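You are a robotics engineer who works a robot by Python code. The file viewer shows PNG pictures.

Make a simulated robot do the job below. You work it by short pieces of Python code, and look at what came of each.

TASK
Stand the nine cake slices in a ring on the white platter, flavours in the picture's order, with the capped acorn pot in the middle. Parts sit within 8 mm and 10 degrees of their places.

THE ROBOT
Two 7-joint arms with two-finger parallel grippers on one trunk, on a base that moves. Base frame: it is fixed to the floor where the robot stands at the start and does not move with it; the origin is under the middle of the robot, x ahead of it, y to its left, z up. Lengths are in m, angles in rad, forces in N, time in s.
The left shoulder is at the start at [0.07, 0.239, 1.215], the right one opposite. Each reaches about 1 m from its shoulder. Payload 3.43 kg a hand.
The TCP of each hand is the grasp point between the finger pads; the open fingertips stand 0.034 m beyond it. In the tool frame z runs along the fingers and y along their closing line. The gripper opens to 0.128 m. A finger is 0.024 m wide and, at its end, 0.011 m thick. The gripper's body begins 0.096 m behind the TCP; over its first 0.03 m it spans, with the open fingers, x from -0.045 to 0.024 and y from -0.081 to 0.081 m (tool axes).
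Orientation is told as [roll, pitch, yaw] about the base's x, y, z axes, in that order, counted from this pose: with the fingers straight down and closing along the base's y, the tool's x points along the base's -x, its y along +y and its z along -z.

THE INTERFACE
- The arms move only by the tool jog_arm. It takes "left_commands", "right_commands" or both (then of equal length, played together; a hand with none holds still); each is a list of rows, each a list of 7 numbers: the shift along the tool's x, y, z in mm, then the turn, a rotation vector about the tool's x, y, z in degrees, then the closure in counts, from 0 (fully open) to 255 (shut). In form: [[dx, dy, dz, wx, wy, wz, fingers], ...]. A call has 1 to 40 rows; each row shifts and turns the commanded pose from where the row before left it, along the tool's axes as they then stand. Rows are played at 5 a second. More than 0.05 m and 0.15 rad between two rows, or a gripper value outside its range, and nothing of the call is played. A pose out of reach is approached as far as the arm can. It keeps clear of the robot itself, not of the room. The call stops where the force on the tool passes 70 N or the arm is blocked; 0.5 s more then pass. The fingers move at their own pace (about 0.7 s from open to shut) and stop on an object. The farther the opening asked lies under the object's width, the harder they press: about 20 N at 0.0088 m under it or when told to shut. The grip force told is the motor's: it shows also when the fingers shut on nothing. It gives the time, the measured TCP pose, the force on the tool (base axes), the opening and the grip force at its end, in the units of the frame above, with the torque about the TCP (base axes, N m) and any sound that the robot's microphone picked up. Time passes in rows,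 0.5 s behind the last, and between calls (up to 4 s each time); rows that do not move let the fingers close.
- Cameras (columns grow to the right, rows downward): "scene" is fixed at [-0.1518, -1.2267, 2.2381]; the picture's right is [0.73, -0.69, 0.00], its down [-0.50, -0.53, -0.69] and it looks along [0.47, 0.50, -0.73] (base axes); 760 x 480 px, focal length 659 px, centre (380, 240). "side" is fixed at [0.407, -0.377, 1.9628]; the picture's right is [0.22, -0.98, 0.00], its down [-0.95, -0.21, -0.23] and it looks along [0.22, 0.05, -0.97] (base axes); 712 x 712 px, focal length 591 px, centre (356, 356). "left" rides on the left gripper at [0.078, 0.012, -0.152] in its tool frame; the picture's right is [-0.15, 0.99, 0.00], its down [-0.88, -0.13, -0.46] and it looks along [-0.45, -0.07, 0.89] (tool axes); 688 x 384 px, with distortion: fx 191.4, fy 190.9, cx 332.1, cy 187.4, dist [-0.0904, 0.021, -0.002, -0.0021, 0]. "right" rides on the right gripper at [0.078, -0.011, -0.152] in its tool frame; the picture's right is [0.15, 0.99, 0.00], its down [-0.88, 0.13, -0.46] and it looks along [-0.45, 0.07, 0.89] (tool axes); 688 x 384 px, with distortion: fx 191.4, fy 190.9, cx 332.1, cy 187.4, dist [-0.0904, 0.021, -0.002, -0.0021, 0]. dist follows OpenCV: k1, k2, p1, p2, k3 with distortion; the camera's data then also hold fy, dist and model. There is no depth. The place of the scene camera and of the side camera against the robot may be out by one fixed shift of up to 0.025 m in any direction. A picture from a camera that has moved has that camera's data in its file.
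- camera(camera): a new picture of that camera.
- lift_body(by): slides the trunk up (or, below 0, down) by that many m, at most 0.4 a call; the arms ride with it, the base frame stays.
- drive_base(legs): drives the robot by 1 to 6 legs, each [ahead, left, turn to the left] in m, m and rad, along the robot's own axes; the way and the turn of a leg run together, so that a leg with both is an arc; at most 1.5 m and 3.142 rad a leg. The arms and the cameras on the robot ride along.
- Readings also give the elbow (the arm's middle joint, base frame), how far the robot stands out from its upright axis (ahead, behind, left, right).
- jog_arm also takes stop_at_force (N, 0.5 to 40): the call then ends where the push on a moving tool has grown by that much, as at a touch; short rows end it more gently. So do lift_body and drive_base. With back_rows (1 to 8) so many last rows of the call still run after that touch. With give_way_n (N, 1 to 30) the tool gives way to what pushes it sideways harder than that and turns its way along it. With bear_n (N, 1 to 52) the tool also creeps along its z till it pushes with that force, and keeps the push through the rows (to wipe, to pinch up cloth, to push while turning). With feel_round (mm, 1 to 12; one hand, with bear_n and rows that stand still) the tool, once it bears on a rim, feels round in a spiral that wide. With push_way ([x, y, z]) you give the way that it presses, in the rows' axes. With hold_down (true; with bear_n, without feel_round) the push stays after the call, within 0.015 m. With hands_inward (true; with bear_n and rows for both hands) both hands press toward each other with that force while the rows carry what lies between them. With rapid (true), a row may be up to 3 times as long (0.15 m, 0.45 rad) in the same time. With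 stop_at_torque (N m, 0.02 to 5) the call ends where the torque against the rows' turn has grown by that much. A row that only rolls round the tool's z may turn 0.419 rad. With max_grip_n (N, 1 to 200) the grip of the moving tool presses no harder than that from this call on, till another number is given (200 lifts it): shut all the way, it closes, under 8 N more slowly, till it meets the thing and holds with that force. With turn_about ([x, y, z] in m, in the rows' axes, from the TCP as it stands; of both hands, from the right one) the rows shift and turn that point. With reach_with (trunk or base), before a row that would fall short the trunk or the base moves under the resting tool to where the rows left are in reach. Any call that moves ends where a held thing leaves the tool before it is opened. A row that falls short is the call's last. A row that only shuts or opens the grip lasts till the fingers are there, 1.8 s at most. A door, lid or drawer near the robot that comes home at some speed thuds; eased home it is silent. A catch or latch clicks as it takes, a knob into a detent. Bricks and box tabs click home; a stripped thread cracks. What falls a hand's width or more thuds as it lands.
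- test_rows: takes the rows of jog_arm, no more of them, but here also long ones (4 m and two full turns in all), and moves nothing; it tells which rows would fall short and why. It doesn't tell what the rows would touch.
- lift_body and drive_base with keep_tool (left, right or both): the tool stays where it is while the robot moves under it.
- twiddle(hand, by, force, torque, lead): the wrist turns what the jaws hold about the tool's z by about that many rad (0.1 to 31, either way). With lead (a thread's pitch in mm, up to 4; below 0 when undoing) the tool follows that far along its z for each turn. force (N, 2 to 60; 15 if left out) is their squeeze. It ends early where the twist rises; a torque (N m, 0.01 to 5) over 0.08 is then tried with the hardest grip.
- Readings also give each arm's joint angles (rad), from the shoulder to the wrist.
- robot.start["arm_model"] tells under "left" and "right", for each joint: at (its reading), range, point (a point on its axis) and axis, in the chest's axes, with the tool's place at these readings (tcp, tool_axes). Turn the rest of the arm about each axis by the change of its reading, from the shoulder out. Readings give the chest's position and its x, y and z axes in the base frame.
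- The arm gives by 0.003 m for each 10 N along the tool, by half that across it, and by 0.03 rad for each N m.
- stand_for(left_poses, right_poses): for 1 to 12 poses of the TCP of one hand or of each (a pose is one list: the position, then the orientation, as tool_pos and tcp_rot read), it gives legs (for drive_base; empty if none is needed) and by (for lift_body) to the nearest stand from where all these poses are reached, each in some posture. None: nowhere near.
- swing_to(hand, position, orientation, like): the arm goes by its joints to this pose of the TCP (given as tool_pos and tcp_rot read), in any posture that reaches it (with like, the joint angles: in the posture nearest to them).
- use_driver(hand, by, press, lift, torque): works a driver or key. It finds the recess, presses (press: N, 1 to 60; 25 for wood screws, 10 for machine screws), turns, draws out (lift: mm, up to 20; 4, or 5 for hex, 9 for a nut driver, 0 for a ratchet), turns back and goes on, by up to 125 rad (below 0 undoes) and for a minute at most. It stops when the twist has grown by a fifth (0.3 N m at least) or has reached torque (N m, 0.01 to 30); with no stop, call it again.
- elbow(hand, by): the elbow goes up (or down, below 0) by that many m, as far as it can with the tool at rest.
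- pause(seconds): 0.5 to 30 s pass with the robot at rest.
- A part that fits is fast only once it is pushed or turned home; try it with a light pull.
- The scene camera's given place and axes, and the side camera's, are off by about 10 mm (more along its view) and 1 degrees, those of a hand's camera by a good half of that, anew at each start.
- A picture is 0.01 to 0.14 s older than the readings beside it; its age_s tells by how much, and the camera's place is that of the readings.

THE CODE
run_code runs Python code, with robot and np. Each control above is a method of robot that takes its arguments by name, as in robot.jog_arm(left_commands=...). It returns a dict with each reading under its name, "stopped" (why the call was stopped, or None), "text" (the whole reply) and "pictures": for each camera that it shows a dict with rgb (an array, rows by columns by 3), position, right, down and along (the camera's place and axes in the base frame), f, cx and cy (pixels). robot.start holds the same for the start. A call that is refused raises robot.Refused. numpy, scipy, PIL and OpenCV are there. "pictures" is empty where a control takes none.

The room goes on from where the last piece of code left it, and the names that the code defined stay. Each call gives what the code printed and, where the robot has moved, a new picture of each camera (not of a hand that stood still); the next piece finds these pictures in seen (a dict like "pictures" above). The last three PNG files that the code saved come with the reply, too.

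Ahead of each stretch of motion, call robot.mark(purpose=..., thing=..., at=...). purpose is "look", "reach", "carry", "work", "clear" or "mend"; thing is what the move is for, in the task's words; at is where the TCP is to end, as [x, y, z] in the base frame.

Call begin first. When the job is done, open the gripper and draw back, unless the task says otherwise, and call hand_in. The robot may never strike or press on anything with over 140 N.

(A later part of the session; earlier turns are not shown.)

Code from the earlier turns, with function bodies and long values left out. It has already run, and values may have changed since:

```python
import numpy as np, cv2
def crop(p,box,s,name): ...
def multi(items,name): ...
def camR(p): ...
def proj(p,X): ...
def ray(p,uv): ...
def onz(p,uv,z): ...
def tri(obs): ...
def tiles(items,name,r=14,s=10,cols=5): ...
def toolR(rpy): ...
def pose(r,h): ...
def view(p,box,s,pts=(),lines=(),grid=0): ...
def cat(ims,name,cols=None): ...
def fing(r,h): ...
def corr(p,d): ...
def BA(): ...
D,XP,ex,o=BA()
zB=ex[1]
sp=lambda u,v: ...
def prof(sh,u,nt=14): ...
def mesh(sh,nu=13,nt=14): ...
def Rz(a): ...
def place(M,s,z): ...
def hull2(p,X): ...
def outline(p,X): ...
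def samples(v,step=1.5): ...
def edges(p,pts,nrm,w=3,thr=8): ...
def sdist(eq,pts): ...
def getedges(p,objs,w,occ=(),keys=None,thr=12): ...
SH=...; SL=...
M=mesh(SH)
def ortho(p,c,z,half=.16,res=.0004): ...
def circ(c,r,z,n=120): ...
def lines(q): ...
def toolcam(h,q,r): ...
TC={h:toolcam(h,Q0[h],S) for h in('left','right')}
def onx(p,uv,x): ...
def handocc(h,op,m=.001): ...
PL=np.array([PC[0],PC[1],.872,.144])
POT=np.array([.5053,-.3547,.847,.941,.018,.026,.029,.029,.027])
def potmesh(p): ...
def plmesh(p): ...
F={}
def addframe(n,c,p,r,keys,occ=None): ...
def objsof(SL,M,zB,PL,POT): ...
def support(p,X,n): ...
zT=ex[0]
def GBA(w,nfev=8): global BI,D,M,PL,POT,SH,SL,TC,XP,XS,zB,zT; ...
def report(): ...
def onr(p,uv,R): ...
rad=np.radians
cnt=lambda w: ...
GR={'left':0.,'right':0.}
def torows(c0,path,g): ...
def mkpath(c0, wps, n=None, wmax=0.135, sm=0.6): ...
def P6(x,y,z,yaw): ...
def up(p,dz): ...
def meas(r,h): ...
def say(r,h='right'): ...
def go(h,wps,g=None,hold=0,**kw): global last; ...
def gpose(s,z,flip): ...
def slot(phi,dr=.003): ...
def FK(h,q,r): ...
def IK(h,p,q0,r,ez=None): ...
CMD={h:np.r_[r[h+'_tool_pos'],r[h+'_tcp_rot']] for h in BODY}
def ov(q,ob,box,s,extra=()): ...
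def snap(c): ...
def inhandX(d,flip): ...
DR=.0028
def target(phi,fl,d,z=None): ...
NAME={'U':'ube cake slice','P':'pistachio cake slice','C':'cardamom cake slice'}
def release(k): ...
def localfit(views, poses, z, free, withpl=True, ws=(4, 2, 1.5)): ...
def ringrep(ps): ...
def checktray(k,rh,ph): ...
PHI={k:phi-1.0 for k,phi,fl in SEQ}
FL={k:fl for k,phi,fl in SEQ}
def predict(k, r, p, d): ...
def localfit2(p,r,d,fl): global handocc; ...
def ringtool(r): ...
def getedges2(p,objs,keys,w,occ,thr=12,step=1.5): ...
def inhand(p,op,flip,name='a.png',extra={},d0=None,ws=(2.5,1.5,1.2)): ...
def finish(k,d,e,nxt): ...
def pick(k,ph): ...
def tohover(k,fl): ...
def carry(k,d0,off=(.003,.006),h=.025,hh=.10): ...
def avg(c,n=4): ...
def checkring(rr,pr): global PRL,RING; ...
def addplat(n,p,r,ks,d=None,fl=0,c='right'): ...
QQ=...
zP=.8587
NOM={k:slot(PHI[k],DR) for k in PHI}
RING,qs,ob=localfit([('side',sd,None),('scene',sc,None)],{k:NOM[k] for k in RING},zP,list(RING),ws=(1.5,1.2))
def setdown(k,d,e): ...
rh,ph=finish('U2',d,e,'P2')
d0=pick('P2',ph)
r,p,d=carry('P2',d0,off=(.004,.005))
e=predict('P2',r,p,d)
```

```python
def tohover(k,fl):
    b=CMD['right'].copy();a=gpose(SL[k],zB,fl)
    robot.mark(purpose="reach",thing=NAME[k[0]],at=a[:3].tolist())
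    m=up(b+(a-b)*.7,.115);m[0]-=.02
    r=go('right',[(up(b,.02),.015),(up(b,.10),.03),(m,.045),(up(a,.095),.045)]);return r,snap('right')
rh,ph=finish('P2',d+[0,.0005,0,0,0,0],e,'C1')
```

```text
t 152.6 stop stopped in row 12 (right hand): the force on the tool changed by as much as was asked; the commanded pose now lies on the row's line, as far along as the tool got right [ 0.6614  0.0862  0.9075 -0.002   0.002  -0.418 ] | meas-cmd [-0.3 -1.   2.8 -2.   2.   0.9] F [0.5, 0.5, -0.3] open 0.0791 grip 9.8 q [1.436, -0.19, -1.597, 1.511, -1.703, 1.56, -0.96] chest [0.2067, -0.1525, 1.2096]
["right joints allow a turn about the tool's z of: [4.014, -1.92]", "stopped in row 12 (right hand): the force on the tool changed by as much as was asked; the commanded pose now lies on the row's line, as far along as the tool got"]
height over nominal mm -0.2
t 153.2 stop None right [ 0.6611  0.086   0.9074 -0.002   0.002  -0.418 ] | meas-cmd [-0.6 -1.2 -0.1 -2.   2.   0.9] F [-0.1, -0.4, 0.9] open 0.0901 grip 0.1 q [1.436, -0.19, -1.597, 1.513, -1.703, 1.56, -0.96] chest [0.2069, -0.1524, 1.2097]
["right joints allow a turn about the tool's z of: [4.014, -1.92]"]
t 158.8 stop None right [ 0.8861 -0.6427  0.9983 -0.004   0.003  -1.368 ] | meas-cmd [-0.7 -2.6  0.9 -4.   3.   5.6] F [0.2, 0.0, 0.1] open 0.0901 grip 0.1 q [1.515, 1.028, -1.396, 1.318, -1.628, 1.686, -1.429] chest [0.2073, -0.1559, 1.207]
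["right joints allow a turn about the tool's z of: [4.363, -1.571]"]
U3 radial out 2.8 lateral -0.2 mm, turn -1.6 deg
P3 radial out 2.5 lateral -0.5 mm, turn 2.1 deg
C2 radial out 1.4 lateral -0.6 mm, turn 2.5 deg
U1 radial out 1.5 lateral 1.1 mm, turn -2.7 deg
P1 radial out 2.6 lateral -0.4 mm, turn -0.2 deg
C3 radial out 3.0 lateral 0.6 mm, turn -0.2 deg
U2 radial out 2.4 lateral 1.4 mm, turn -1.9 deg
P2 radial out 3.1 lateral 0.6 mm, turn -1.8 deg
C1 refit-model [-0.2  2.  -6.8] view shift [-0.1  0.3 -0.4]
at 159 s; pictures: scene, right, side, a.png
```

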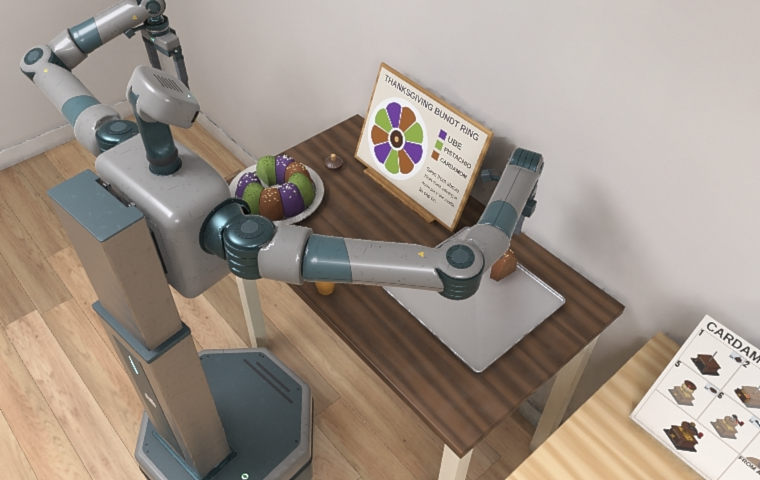

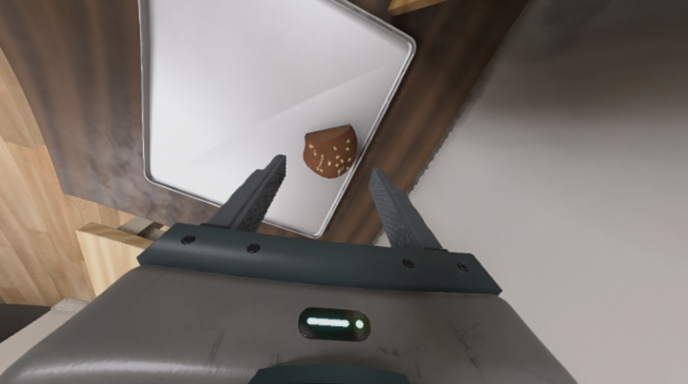

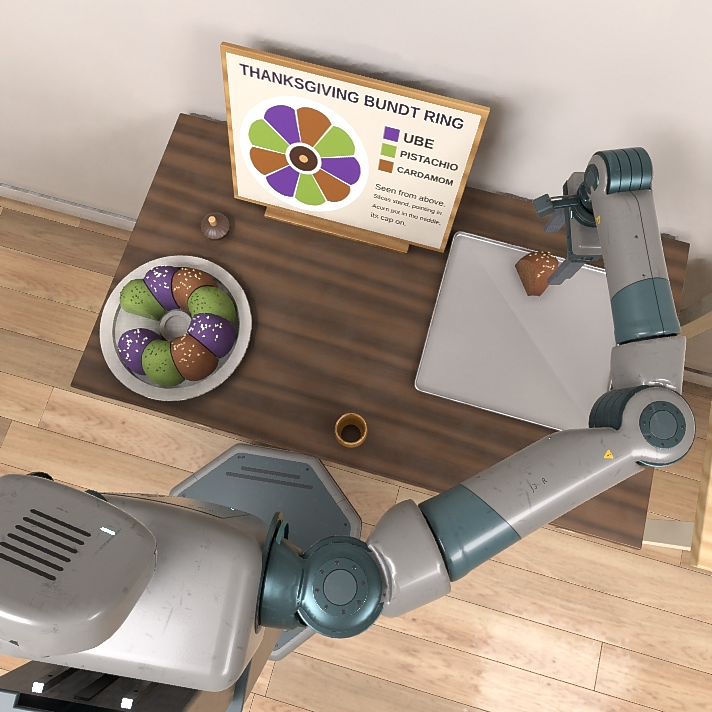

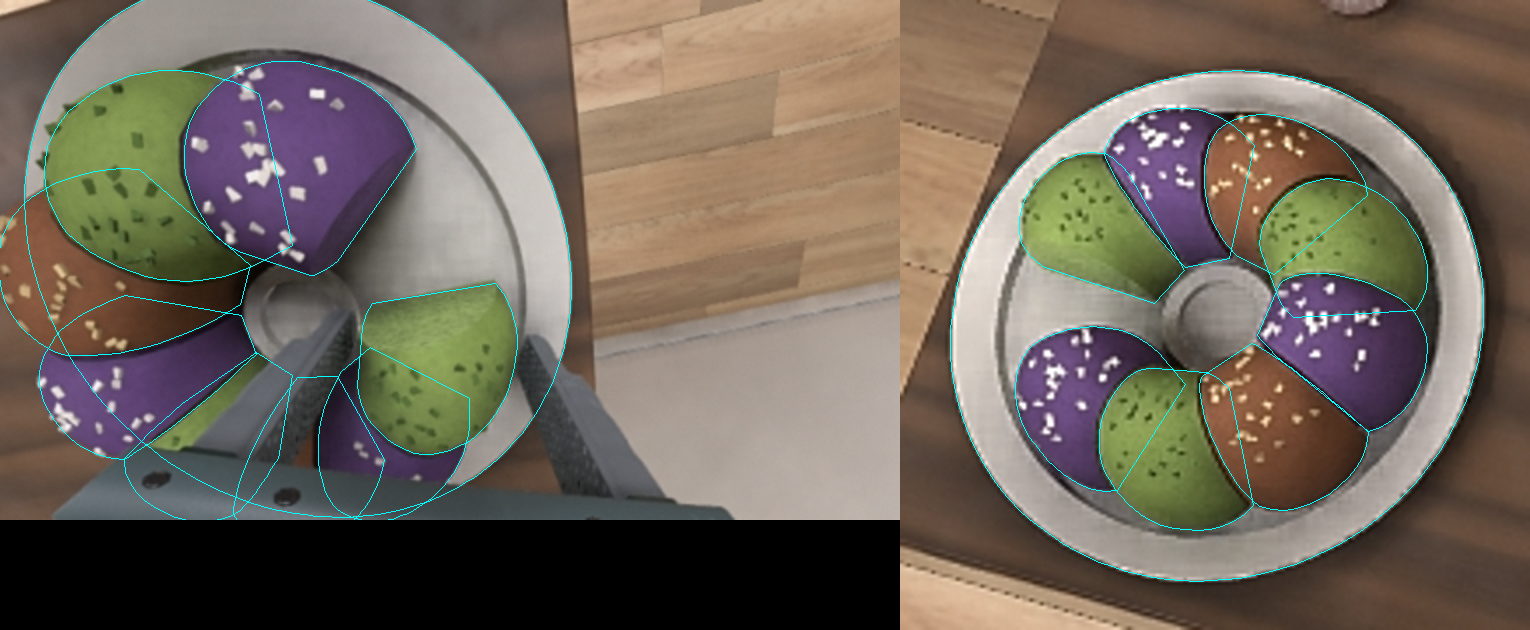

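```python
ps,qs,ob=localfit([('right',ph,rh['right_opening'])],{'C1':SL['C1']},zB,['C1'],False)
q=qs[0];Rt=camR(q)@camR(TC['right']).T;t=q['position']-Rt@TC['right']['position']
rel=gpose(ps['C1'],zB,0)[:2]-t[:2];print('slice - TCP by picture',rel*1000)
qn=corr(ph,D['right']);e2=qn['position']-camR(qn)@camR(TC['right']).T@TC['right']['position']-CMD['right'][:3]
own=-(.6*(meas(last,'right')-CMD['right'])[:2]+.3*e2[:2]);print('own shift',own*1000)
SL['C1'][:2]+=.5*(rel-own)
d0=pick('C1',ph);r,p,d=carry('C1',d0,off=(.016,0),h=.095,hh=.095);e=predict('C1',r,p,d)
```

```text
slice - TCP by picture [0.9068 2.3378]
own shift [0.7832 1.6141]
t 160.9 stop None right [ 0.8875 -0.6375  0.9018 -0.002   0.003  -1.368 ] | meas-cmd [ 0.6  2.2 -0.6 -2.   3.   5.6] F [-0.4, -0.1, -0.9] open 0.0901 grip 0.2 q [1.382, 1.016, -1.452, 1.304, -1.653, 1.504, -1.428] chest [0.2076, -0.1556, 1.2081]
["right joints allow a turn about the tool's z of: [4.363, -1.571]"]
t 161.8 stop None right [ 0.8874 -0.6377  0.9018 -0.005   0.004  -1.375 ] | meas-cmd [ 0.5  2.  -0.6 -5.   4.  -1.4] F [0.6, 0.3, -0.7] open 0.0792 grip 9.8 q [1.382, 1.016, -1.452, 1.302, -1.651, 1.506, -1.421] chest [0.2076, -0.1556, 1.2081]
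["right joints allow a turn about the tool's z of: [4.363, -1.571]"]
in hand mm [ 0.5 -2.   0.1] deg [ 0.   0.2 -0. ]
t 168.4 stop None right [0.6043 0.1063 1.003  0.     0.004  0.278 ] | meas-cmd [ 0.8  0.7  0.3  0.   4.  -1.3] F [-0.4, 0.0, -1.5] open 0.0794 grip 9.1 q [1.562, -0.264, -1.478, 1.595, -1.578, 1.662, -1.503] chest [0.2075, -0.1527, 1.2104]
["right joints allow a turn about the tool's z of: [4.538, -1.396]"]
in hand mm [ 0.5 -1.9  0.4] deg [ 0.   0.  -0.1]
TCP by picture - cmd [-0.1  1.6  0.1] rot [-0.16  0.13 -0.17]
at 168 s; pictures: scene, right, side, b.png, a.png
```

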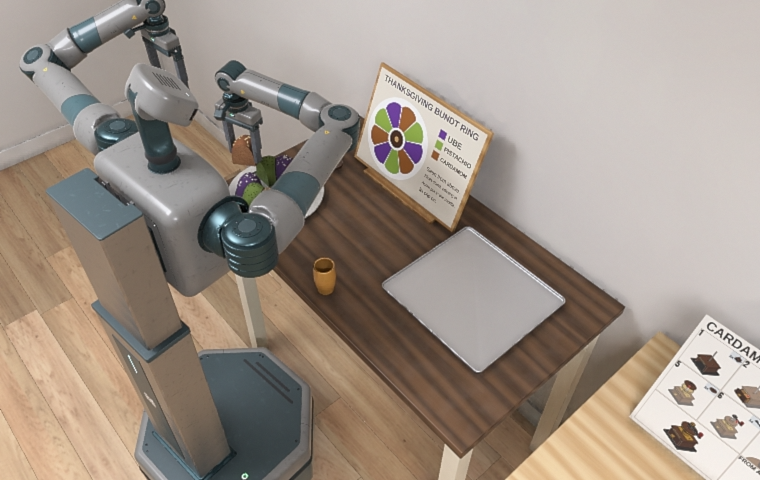

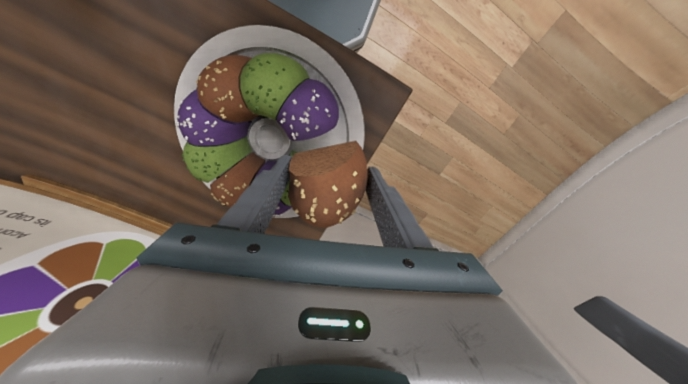

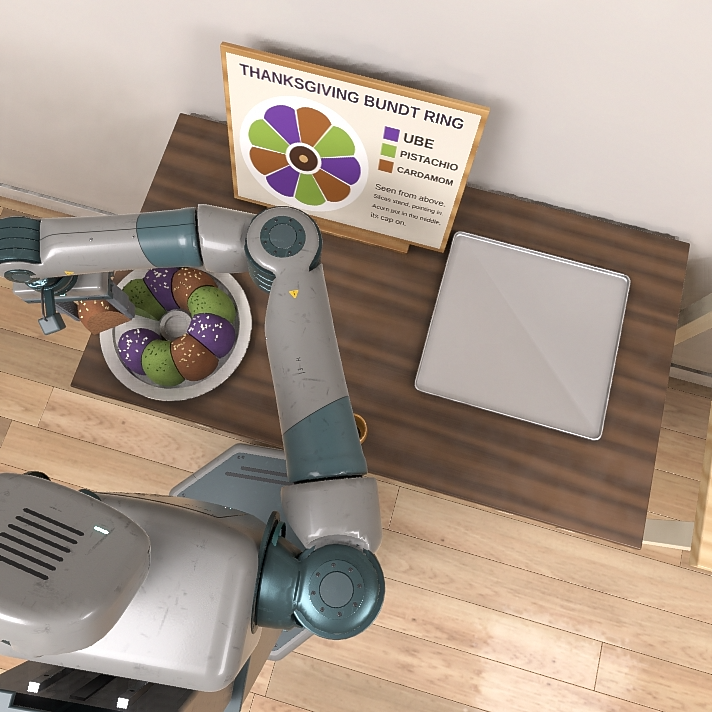

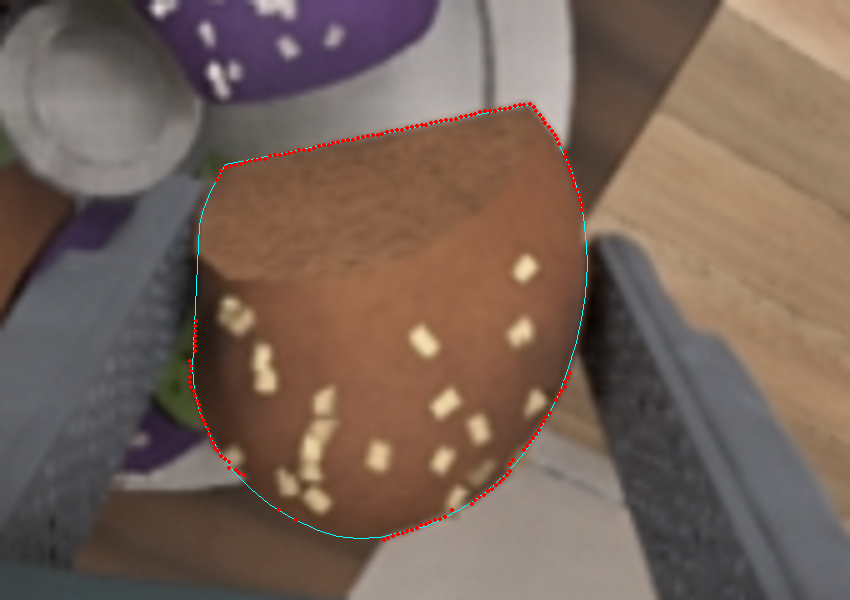

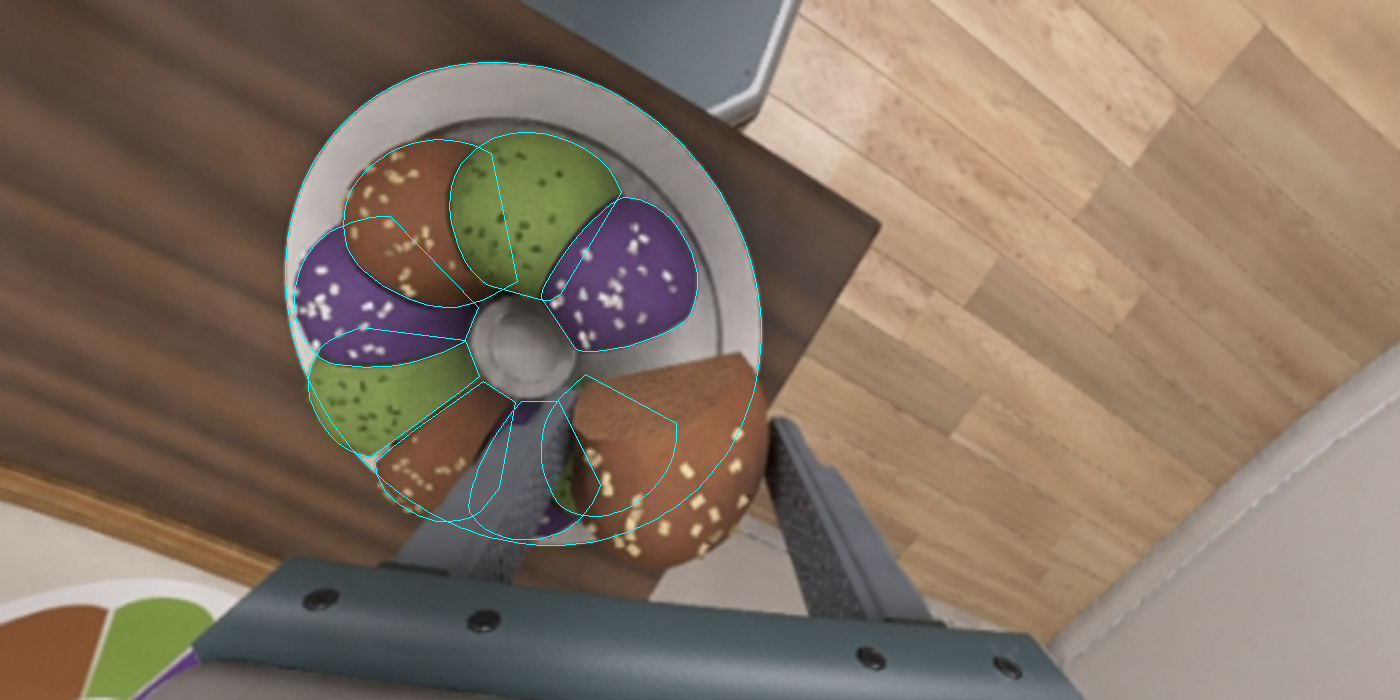

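```python
em=(meas(last,'right')-CMD['right'])[:3];CMD['right'][:3]+=.75*e+.25*em
dd=d.copy();dd[1]*=.6
b=target(PHI['C1'],0,dd);ur=np.r_[np.cos(rad(PHI['C1'])),np.sin(rad(PHI['C1'])),0,0,0,0]
r=go('right',[(up(b+.015*ur,.06),.012),(up(b+.012*ur,.022),.009)])
p=snap('right');d=inhand(p,r['right_opening'],0,'b.png',ringtool(r),d,(1.5,1.2));e=predict('C1',r,p,d)
```

```text
t 170.5 stop None right [0.6063 0.1013 0.9296 0.     0.004  0.278 ] | meas-cmd [ 0.9 -0.8 -0.1  0.   4.  -1.3] F [0.1, -0.7, -1.3] open 0.0794 grip 9.9 q [1.466, -0.246, -1.588, 1.604, -1.674, 1.58, -1.51] chest [0.2075, -0.1528, 1.2104]
["right joints allow a turn about the tool's z of: [4.538, -1.396]"]
in hand mm [ 0.3 -1.8  0.3] deg [ 0.2  0.1 -0.2]
TCP by picture - cmd [ 0.  -0.4 -0.4] rot [-0.1   0.39 -0.35]
at 171 s; pictures: scene, right, side, b.png, a.png
```

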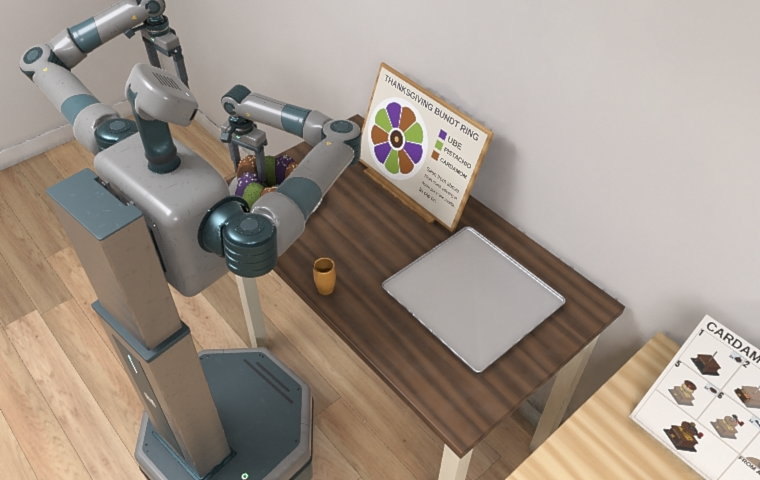

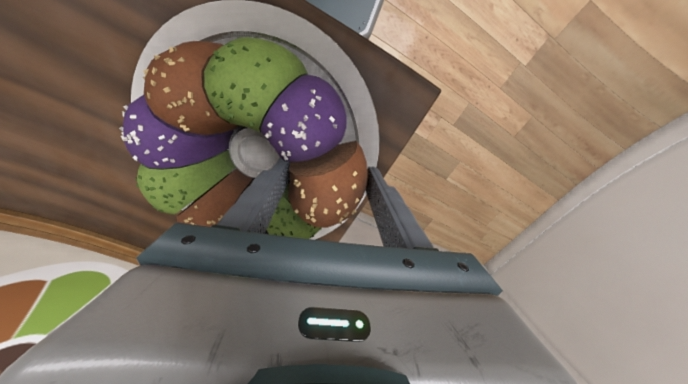

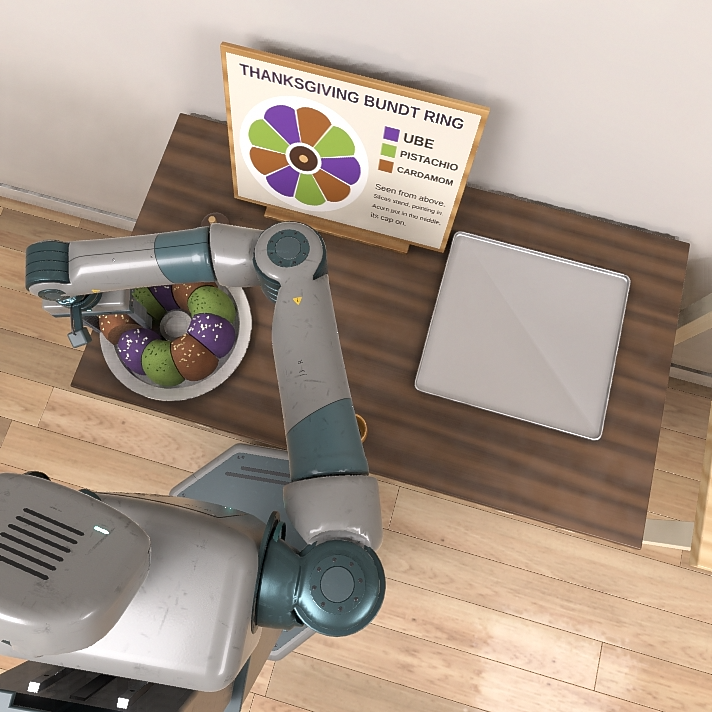

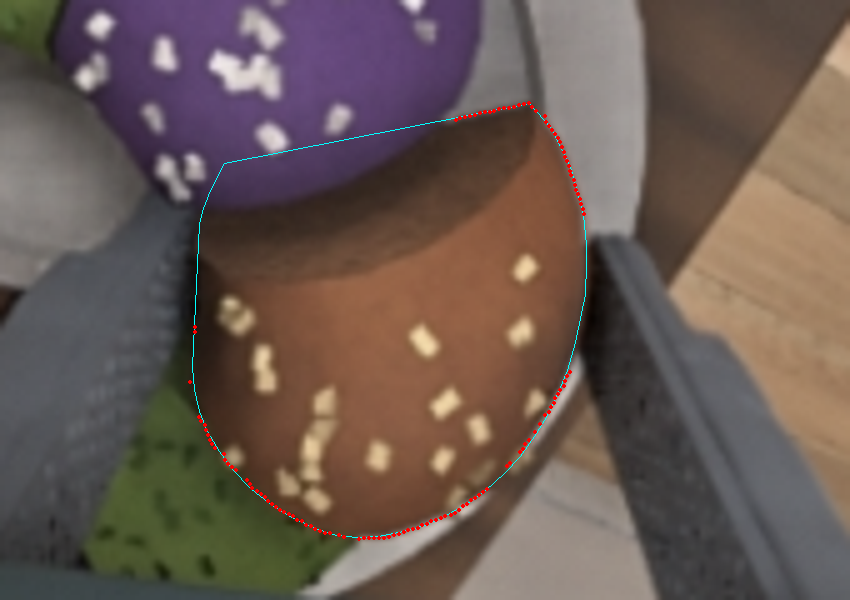

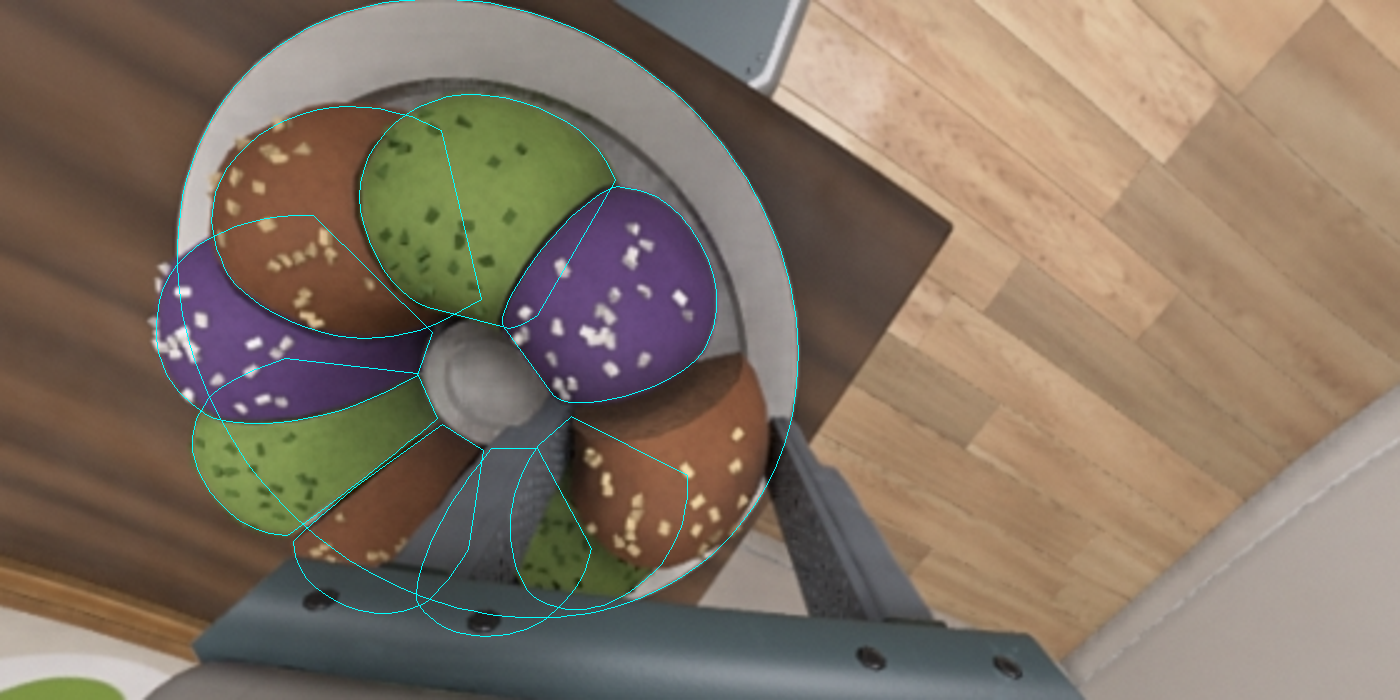

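```python
dd=d.copy();dd[1]*=.6;CMD['right'][:3]+=.75*e
b=target(PHI['C1'],0,dd)+.0003*ur
r=go('right',[(up(b+.0008*ur,.014),.004),(up(b,.003),.003),(up(b,-.003),.0015)],hold=1,stop_at_force=4)
z=r['right_tool_pos'][2];print(z-b[2]);assert abs(z-b[2])<.003
if r['stopped']:CMD['right'][2]=z
RING['C1']=NOM['C1'].copy();REL=cnt(.088)
rr,pr=release('C1')
c=CMD['right']
for yaw in(0,-.5,-1,-1.57):
    a=P6(POT[0],POT[1],POT[3]-.024+.034,yaw)
    print(yaw,robot.test_rows(right_commands=torows(c,[up(c,.1),up(a,.05),a],72))['text'])
for dz in(0,.1,.15,.2):
    r_=dict(rr);r_['chest position']=np.array(rr['chest position'])+[0,0,dz]
    print(dz,[IK('right',up(a,h_),np.array([1.4,1.2,-1.5,2.4,-1.6,1.6,-.3]),r_) for h_ in(0,.05)])
```

```text
t 173.4 stop stopped in row 12 (right hand): the force on the tool changed by as much as was asked; the commanded pose now lies on the row's line, as far along as the tool got right [ 0.6084  0.09    0.9079 -0.002   0.004   0.278 ] | meas-cmd [-0.2 -0.9  3.2 -2.   4.  -1.3] F [-0.4, -0.9, 0.5] open 0.0794 grip 9.6 q [1.44, -0.222, -1.62, 1.621, -1.7, 1.557, -1.511] chest [0.2074, -0.153, 1.2104]
["right joints allow a turn about the tool's z of: [4.538, -1.396]", "stopped in row 12 (right hand): the force on the tool changed by as much as was asked; the commanded pose now lies on the row's line, as far along as the tool got"]
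0.00019999999999997797
t 174.0 stop None right [ 0.608   0.0897  0.9078 -0.002   0.006   0.278 ] | meas-cmd [-0.6 -1.2 -0.1 -2.   6.  -1.3] F [-0.3, 0.1, 0.3] open 0.0882 grip 0.1 q [1.44, -0.222, -1.62, 1.623, -1.698, 1.559, -1.511] chest [0.2074, -0.1529, 1.2104]
["right joints allow a turn about the tool's z of: [4.538, -1.396]"]
0 right hand would fall short: row 2, 3 (row 2: joint 4 at its end (1 is at the shoulder); short by 0.151 m and 0.105 rad; the last pose is in reach with the trunk moved by -0.25 m; with reach_with the robot looks for a place from which the rows are in reach)
-0.5 right hand would fall short: row 2, 3 (row 2: joint 4 at its end (1 is at the shoulder); short by 0.151 m and 0.244 rad; the last pose is in reach with the trunk moved by -0.25 m; with reach_with the robot looks for a place from which the rows are in reach)
-1 right hand would fall short: row 2, 3 (row 2: joint 4 at its end (1 is at the shoulder); short by 0.151 m and 0.419 rad; the last pose is in reach with the trunk moved by -0.25 m; with reach_with the robot looks for a place from which the rows are in reach)
-1.57 right hand would fall short: row 2, 3 (row 2: joint 4 at its end (1 is at the shoulder); short by 0.152 m and 0.611 rad; the last pose is in reach with the trunk moved by -0.25 m; with reach_with the robot looks for a place from which the rows are in reach)
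0 [(array([ 1.1498,  0.848 , -1.172 ,  2.5133, -1.521 ,  1.835 ,  0.1243]), np.float64(0.07232273875711437)), (array([ 1.4041,  0.8631, -1.2409,  2.5133, -1.3213,  1.7711,  0.1607]), np.float64(0.07211424569798483))]
0.1 [(array([ 0.7187,  0.8382, -1.1039,  2.5133, -1.9694,  1.8743, -0.0154]), np.float64(0.0501910339683607)), (array([ 0.8976,  0.8316, -1.0978,  2.5133, -1.7418,  1.8926,  0.0569]), np.float64(0.06489278397153532))]
0.15 [(array([ 0.695 ,  0.8831, -1.2863,  2.5133, -2.1743,  1.7397, -0.0104]), np.float64(0.028558881638900285)), (array([ 0.7186,  0.8382, -1.1038,  2.5133, -1.9694,  1.8743, -0.0154]), np.float64(0.05019103194070608))]
0.2 [(array([ 0.8731,  0.9083, -1.6866,  2.5133, -2.3614,  1.5374,  0.1314]), np.float64(0.0004402719179498522)), (array([ 0.6949,  0.8831, -1.2861,  2.5133, -2.1743,  1.7397, -0.0104]), np.float64(0.028558877638922474))]
at 174 s; pictures: scene, right, side
```

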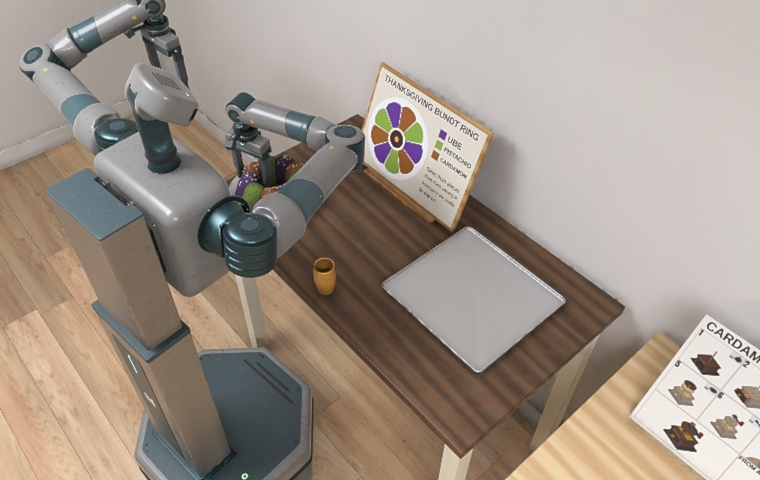

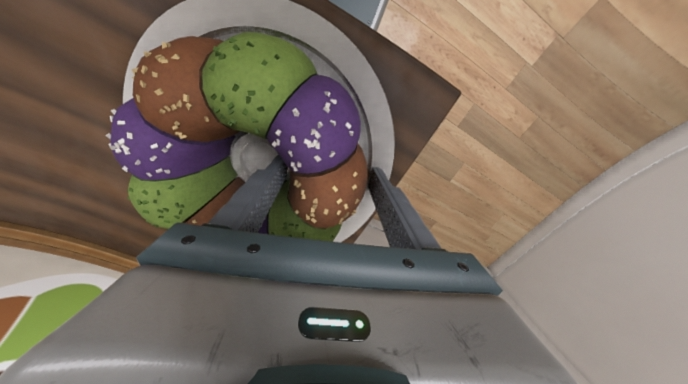

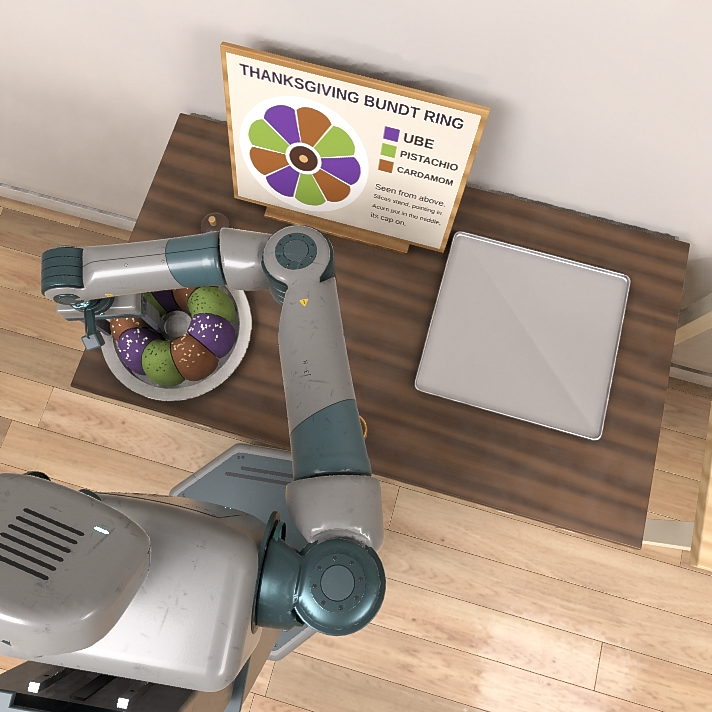

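```python
CMD['left']=np.r_[rr['left_tool_pos'],rr['left_tcp_rot']]
c=CMD['right'].copy();PR=P6(.64,-.74,1.08,-.9)
ZPG=.066+.034   # TCP over the pot's bottom
aP=P6(POT[0],POT[1],zT+ZPG,0)
pathR=mkpath(c,[(up(c,.03),.012),(up(c,.10),.025),(PR,.045)])
pathL=mkpath(CMD['left'],[(up(aP,.055),.043)]);print(len(pathR),len(pathL))
n=len(pathR)+1;pathR=np.vstack([pathR,pathR[-1]]);pathL=np.vstack([[CMD['left']]*(n-len(pathL)),pathL])
rowsR=torows(c,pathR,GR['right']);rowsL=torows(CMD['left'],pathL,np.r_[np.zeros(n-10),[cnt(.075)]*10])
print(robot.test_rows(left_commands=rowsL,right_commands=rowsR)['text'],np.linalg.norm(pathL-pathR,axis=1).min(),np.linalg.norm((pathL-pathR)[:,:2],axis=1).min())
bP=P6(PL[0],PL[1],zP+ZPG,0);cp=P6(.8507,.0027,.91,0)
ext=[aP,up(aP,.11),up(bP,.11),bP,up(cp,.1),cp]
print(robot.test_rows(left_commands=rowsL+torows(pathL[-1],ext,100),right_commands=rowsR+[[0,0,0,0,0,0,80]]*6)['text'])
rr_,zz_=prof(SH,1,30);print(np.interp([.04,.05,.06,.066,.07,.075],zz_[:30],rr_[:30])*np.cos(SH[5]))
rr_,zz_=prof(SH,0,30);print(np.interp([.04,.05,.06,.066,.07,.075],zz_[:30],rr_[:30]))
```

```text
26 21
left hand would fall short: row 15, 16, 17, 18 (row 15: joint 4 at its end (1 is at the shoulder); short by 0.032 m and 0.0 rad; the last pose is in reach with the trunk moved by 0.15 m; with reach_with the robot looks for a place from which the rows are in reach) 0.38747618995534283 0.3429237757389427
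left hand would fall short: row 15, 16, 17, 18, 19, 20 (row 15: joint 4 at its end (1 is at the shoulder); short by 0.032 m and 0.0 rad; another posture of the arm reaches the last pose; with reach_with the robot looks for a place from which the rows are in reach)
[0.036  0.038  0.0415 0.0447 0.0477 0.0538]
[0.038  0.0399 0.0429 0.0456 0.0479 0.0518]
at 174 s; pictures: scene, side
```

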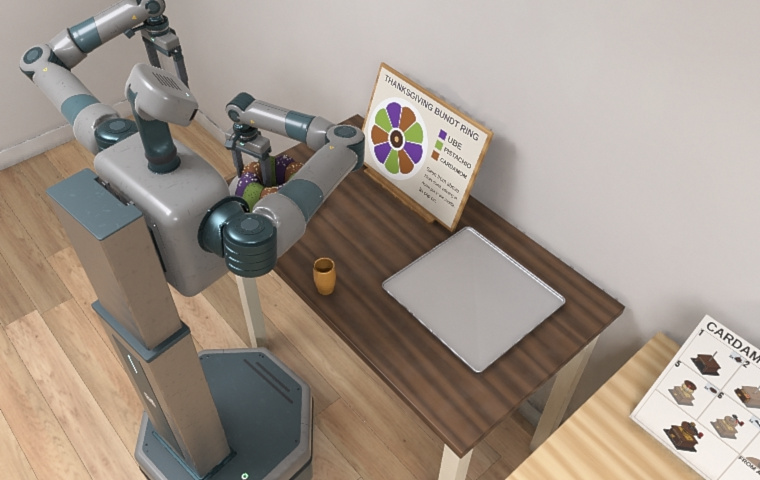

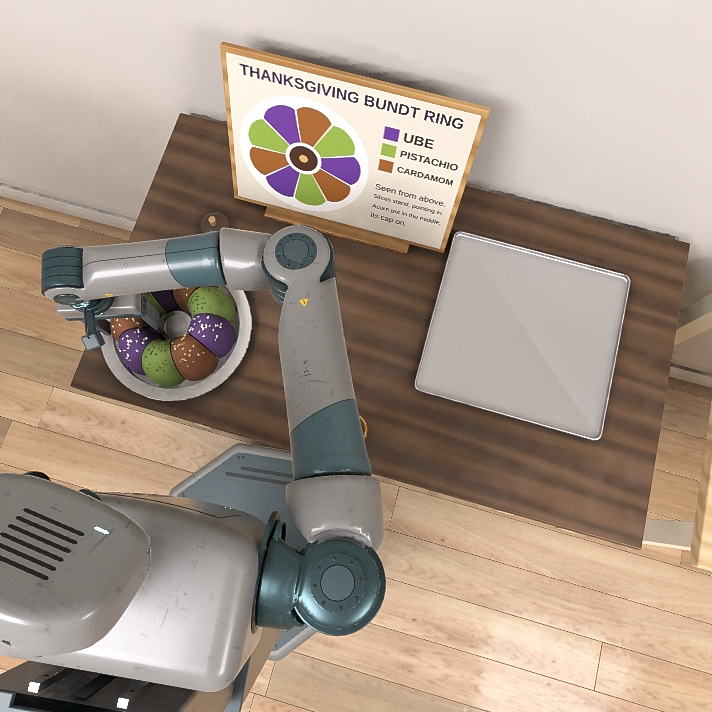

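```python
ZPG=.068+.034;aP=P6(POT[0],POT[1],zT+ZPG,0);bP=P6(PL[0],PL[1],zP+ZPG,0)
pathL=mkpath(CMD['left'],[(P6(.62,.12,1.08,.04),.043),(P6(.60,-.08,1.055,.02),.043),(up(aP,.05),.04)]);m_=len(pathL)
n=m_+6;pathL=np.vstack([[CMD['left']]*(n-m_),pathL]);pathR=np.vstack([pathR]+[pathR[-1]]*(n-len(pathR)))
rowsR=torows(c,pathR,GR['right']);rowsL=torows(CMD['left'],pathL,np.r_[np.zeros(n-10),[cnt(.075)]*10])
t_=robot.test_rows(left_commands=rowsL+torows(pathL[-1],[aP,up(aP,.11),up(bP,.11),bP,up(cp,.1),cp],100),right_commands=rowsR+[[0,0,0,0,0,0,80]]*6)['text'];print(t_)
assert t_.startswith('every')
robot.mark(purpose="reach",thing="acorn pot",at=aP[:3].tolist())
RL1=last=r=robot.jog_arm(left_commands=rowsL,right_commands=rowsR);CMD['left']=pathL[-1].copy();CMD['right']=pathR[-1].copy();GR['left']=cnt(.075);say(r,'left');say(r,'right')
pl1=snap('left');checkring(rr,pr)
```

```text
every row is in reach
t 181.0 stop None left [ 0.5046 -0.3551  1.0022  0.001  -0.001   0.004 ] | meas-cmd [ 1.4 -0.1  0.3  1.  -1.   4. ] F [0.1, 0.1, -0.2] open 0.0751 grip 0.0 q [1.599, -0.323, -1.508, 1.906, -1.532, 1.613, -0.967] chest [0.2081, -0.1598, 1.2101]
["left joints allow a turn about the tool's z of: [1.92, -4.014]", "right joints allow a turn about the tool's z of: [4.887, -1.047]"]
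t 181.0 stop None right [ 0.6416 -0.7415  1.0802 -0.003   0.003  -0.897 ] | meas-cmd [ 1.6 -1.5  0.2 -3.   3.   3. ] F [0.3, -0.3, 0.6] open 0.0882 grip 0.1 q [1.511, 1.618, -1.21, 1.895, -1.47, 1.859, -1.89] chest [0.2081, -0.1598, 1.2101]
["left joints allow a turn about the tool's z of: [1.92, -4.014]", "right joints allow a turn about the tool's z of: [4.887, -1.047]"]
U3 radial out 2.6 lateral -2.5 mm, turn -0.9 deg
P3 radial out 3.1 lateral -1.0 mm, turn -1.2 deg
C2 radial out 0.9 lateral 0.4 mm, turn -1.1 deg
U1 radial out 1.0 lateral 0.9 mm, turn -0.6 deg
P1 radial out 2.4 lateral -0.7 mm, turn -1.3 deg
C3 radial out 2.6 lateral 0.7 mm, turn -0.2 deg
U2 radial out 1.9 lateral 3.1 mm, turn 0.6 deg
P2 radial out 2.8 lateral 0.5 mm, turn 0.4 deg
C1 radial out 3.0 lateral -0.9 mm, turn 2.2 deg
at 181 s; pictures: scene, right, left, side, a.png
```

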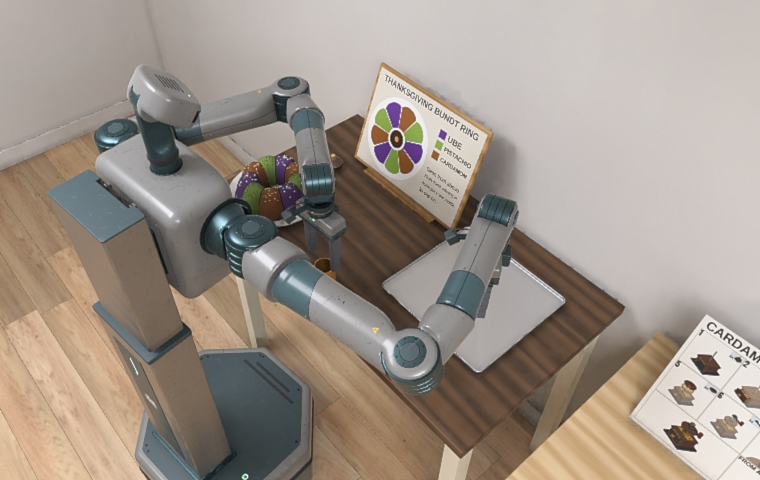

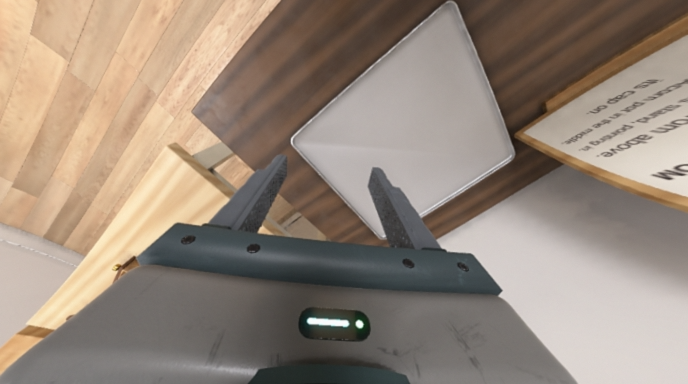

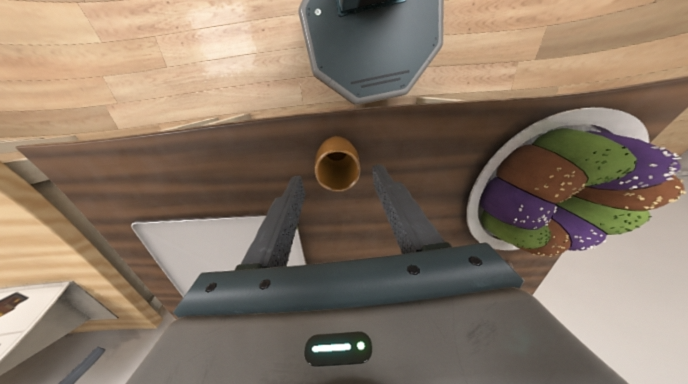

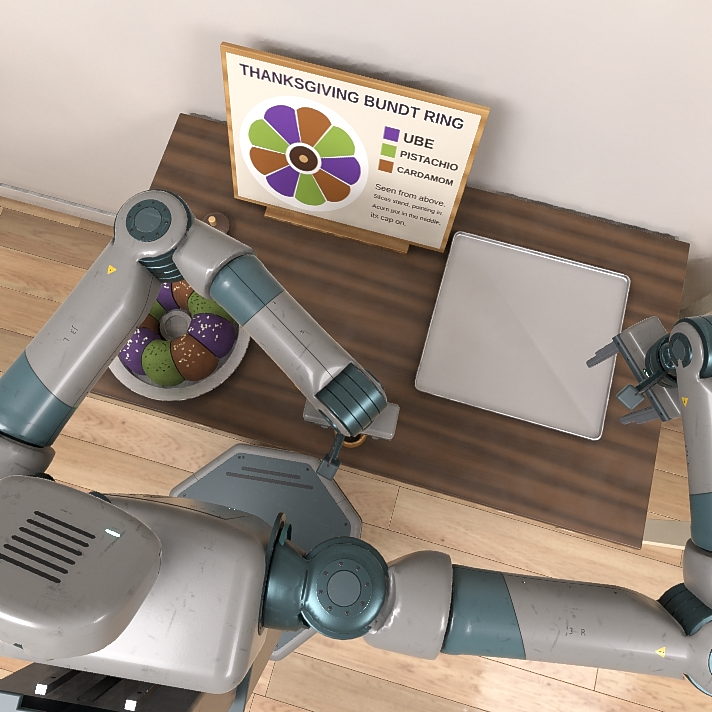

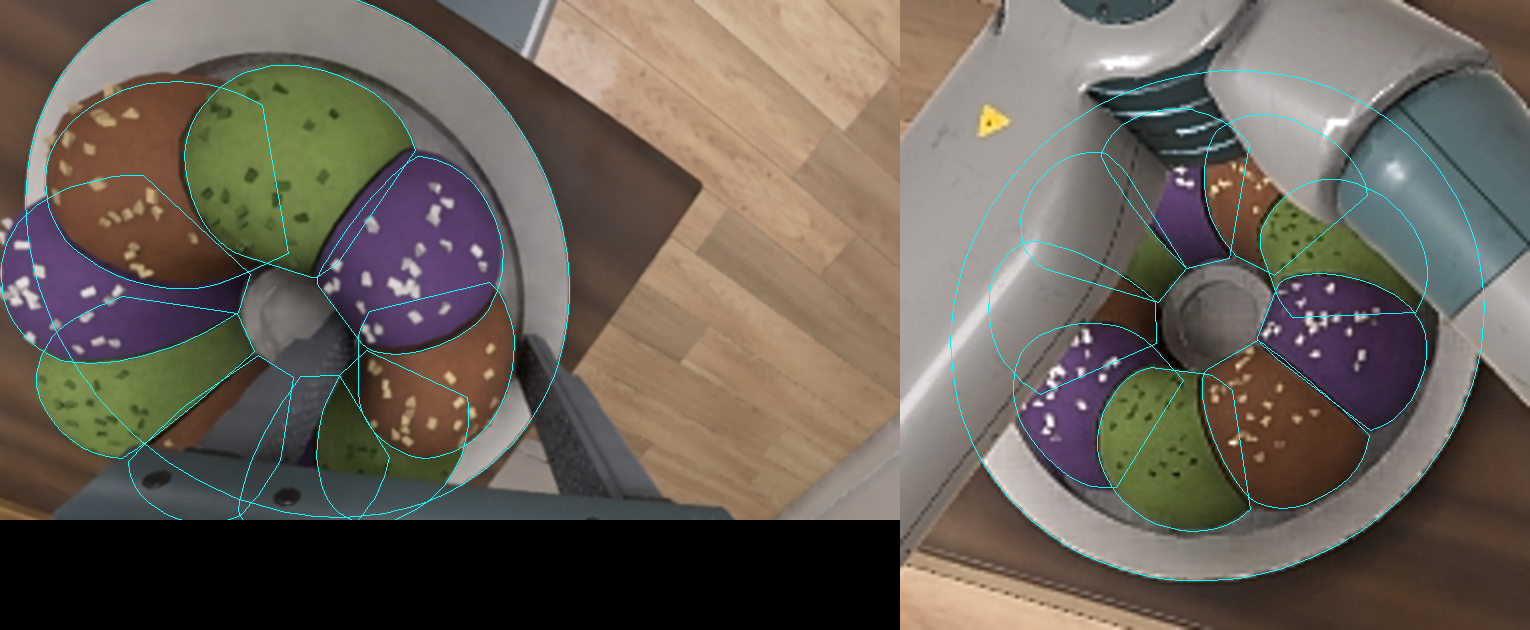

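```python
RING={k:NOM[k].copy() for k in NOM}
q=corr(pl1,D['left'])
a1=view(q,(270,120,410,230),7,lines=[outline(q,potmesh(POT)),proj(q,circ(POT,.027,.943))]+[proj(TC['left'],(l-pose(RL1,'left')[0])@pose(RL1,'left')[1]) for l in fing(RL1,'left')]);a1.save('a.png')
ov(q,{**{k:place(M,s,zP) for k,s in NOM.items()},'pl':plmesh(PL)},(450,90,688,270),5).save('b.png')
cat([view(QQ['scene7'],(305,250,345,300),14,lines=[outline(QQ['scene7'],potmesh(POT))]),view(QQ['right1'],(455,95,525,145),12,lines=[outline(QQ['right1'],potmesh(POT))])],'c.png')
for f,v in F.items():
    if v['c']=='left':
        t,R=pose(v['r'],'left');print(f,R.T@(v['p']['position']-t)*1000)
t,R=pose(RL1,'left');print(R.T@(pl1['position']-t)*1000)
```

```text
left [  77.2309   11.3546 -154.2234]
left1 [  78.1422   13.3608 -153.9365]
left2 [  77.5602   12.1223 -151.9776]
left3 [  76.4193   12.1679 -152.2531]
[  77.2064   10.8609 -151.3665]
at 181 s; pictures: a.png, b.png, c.png
```

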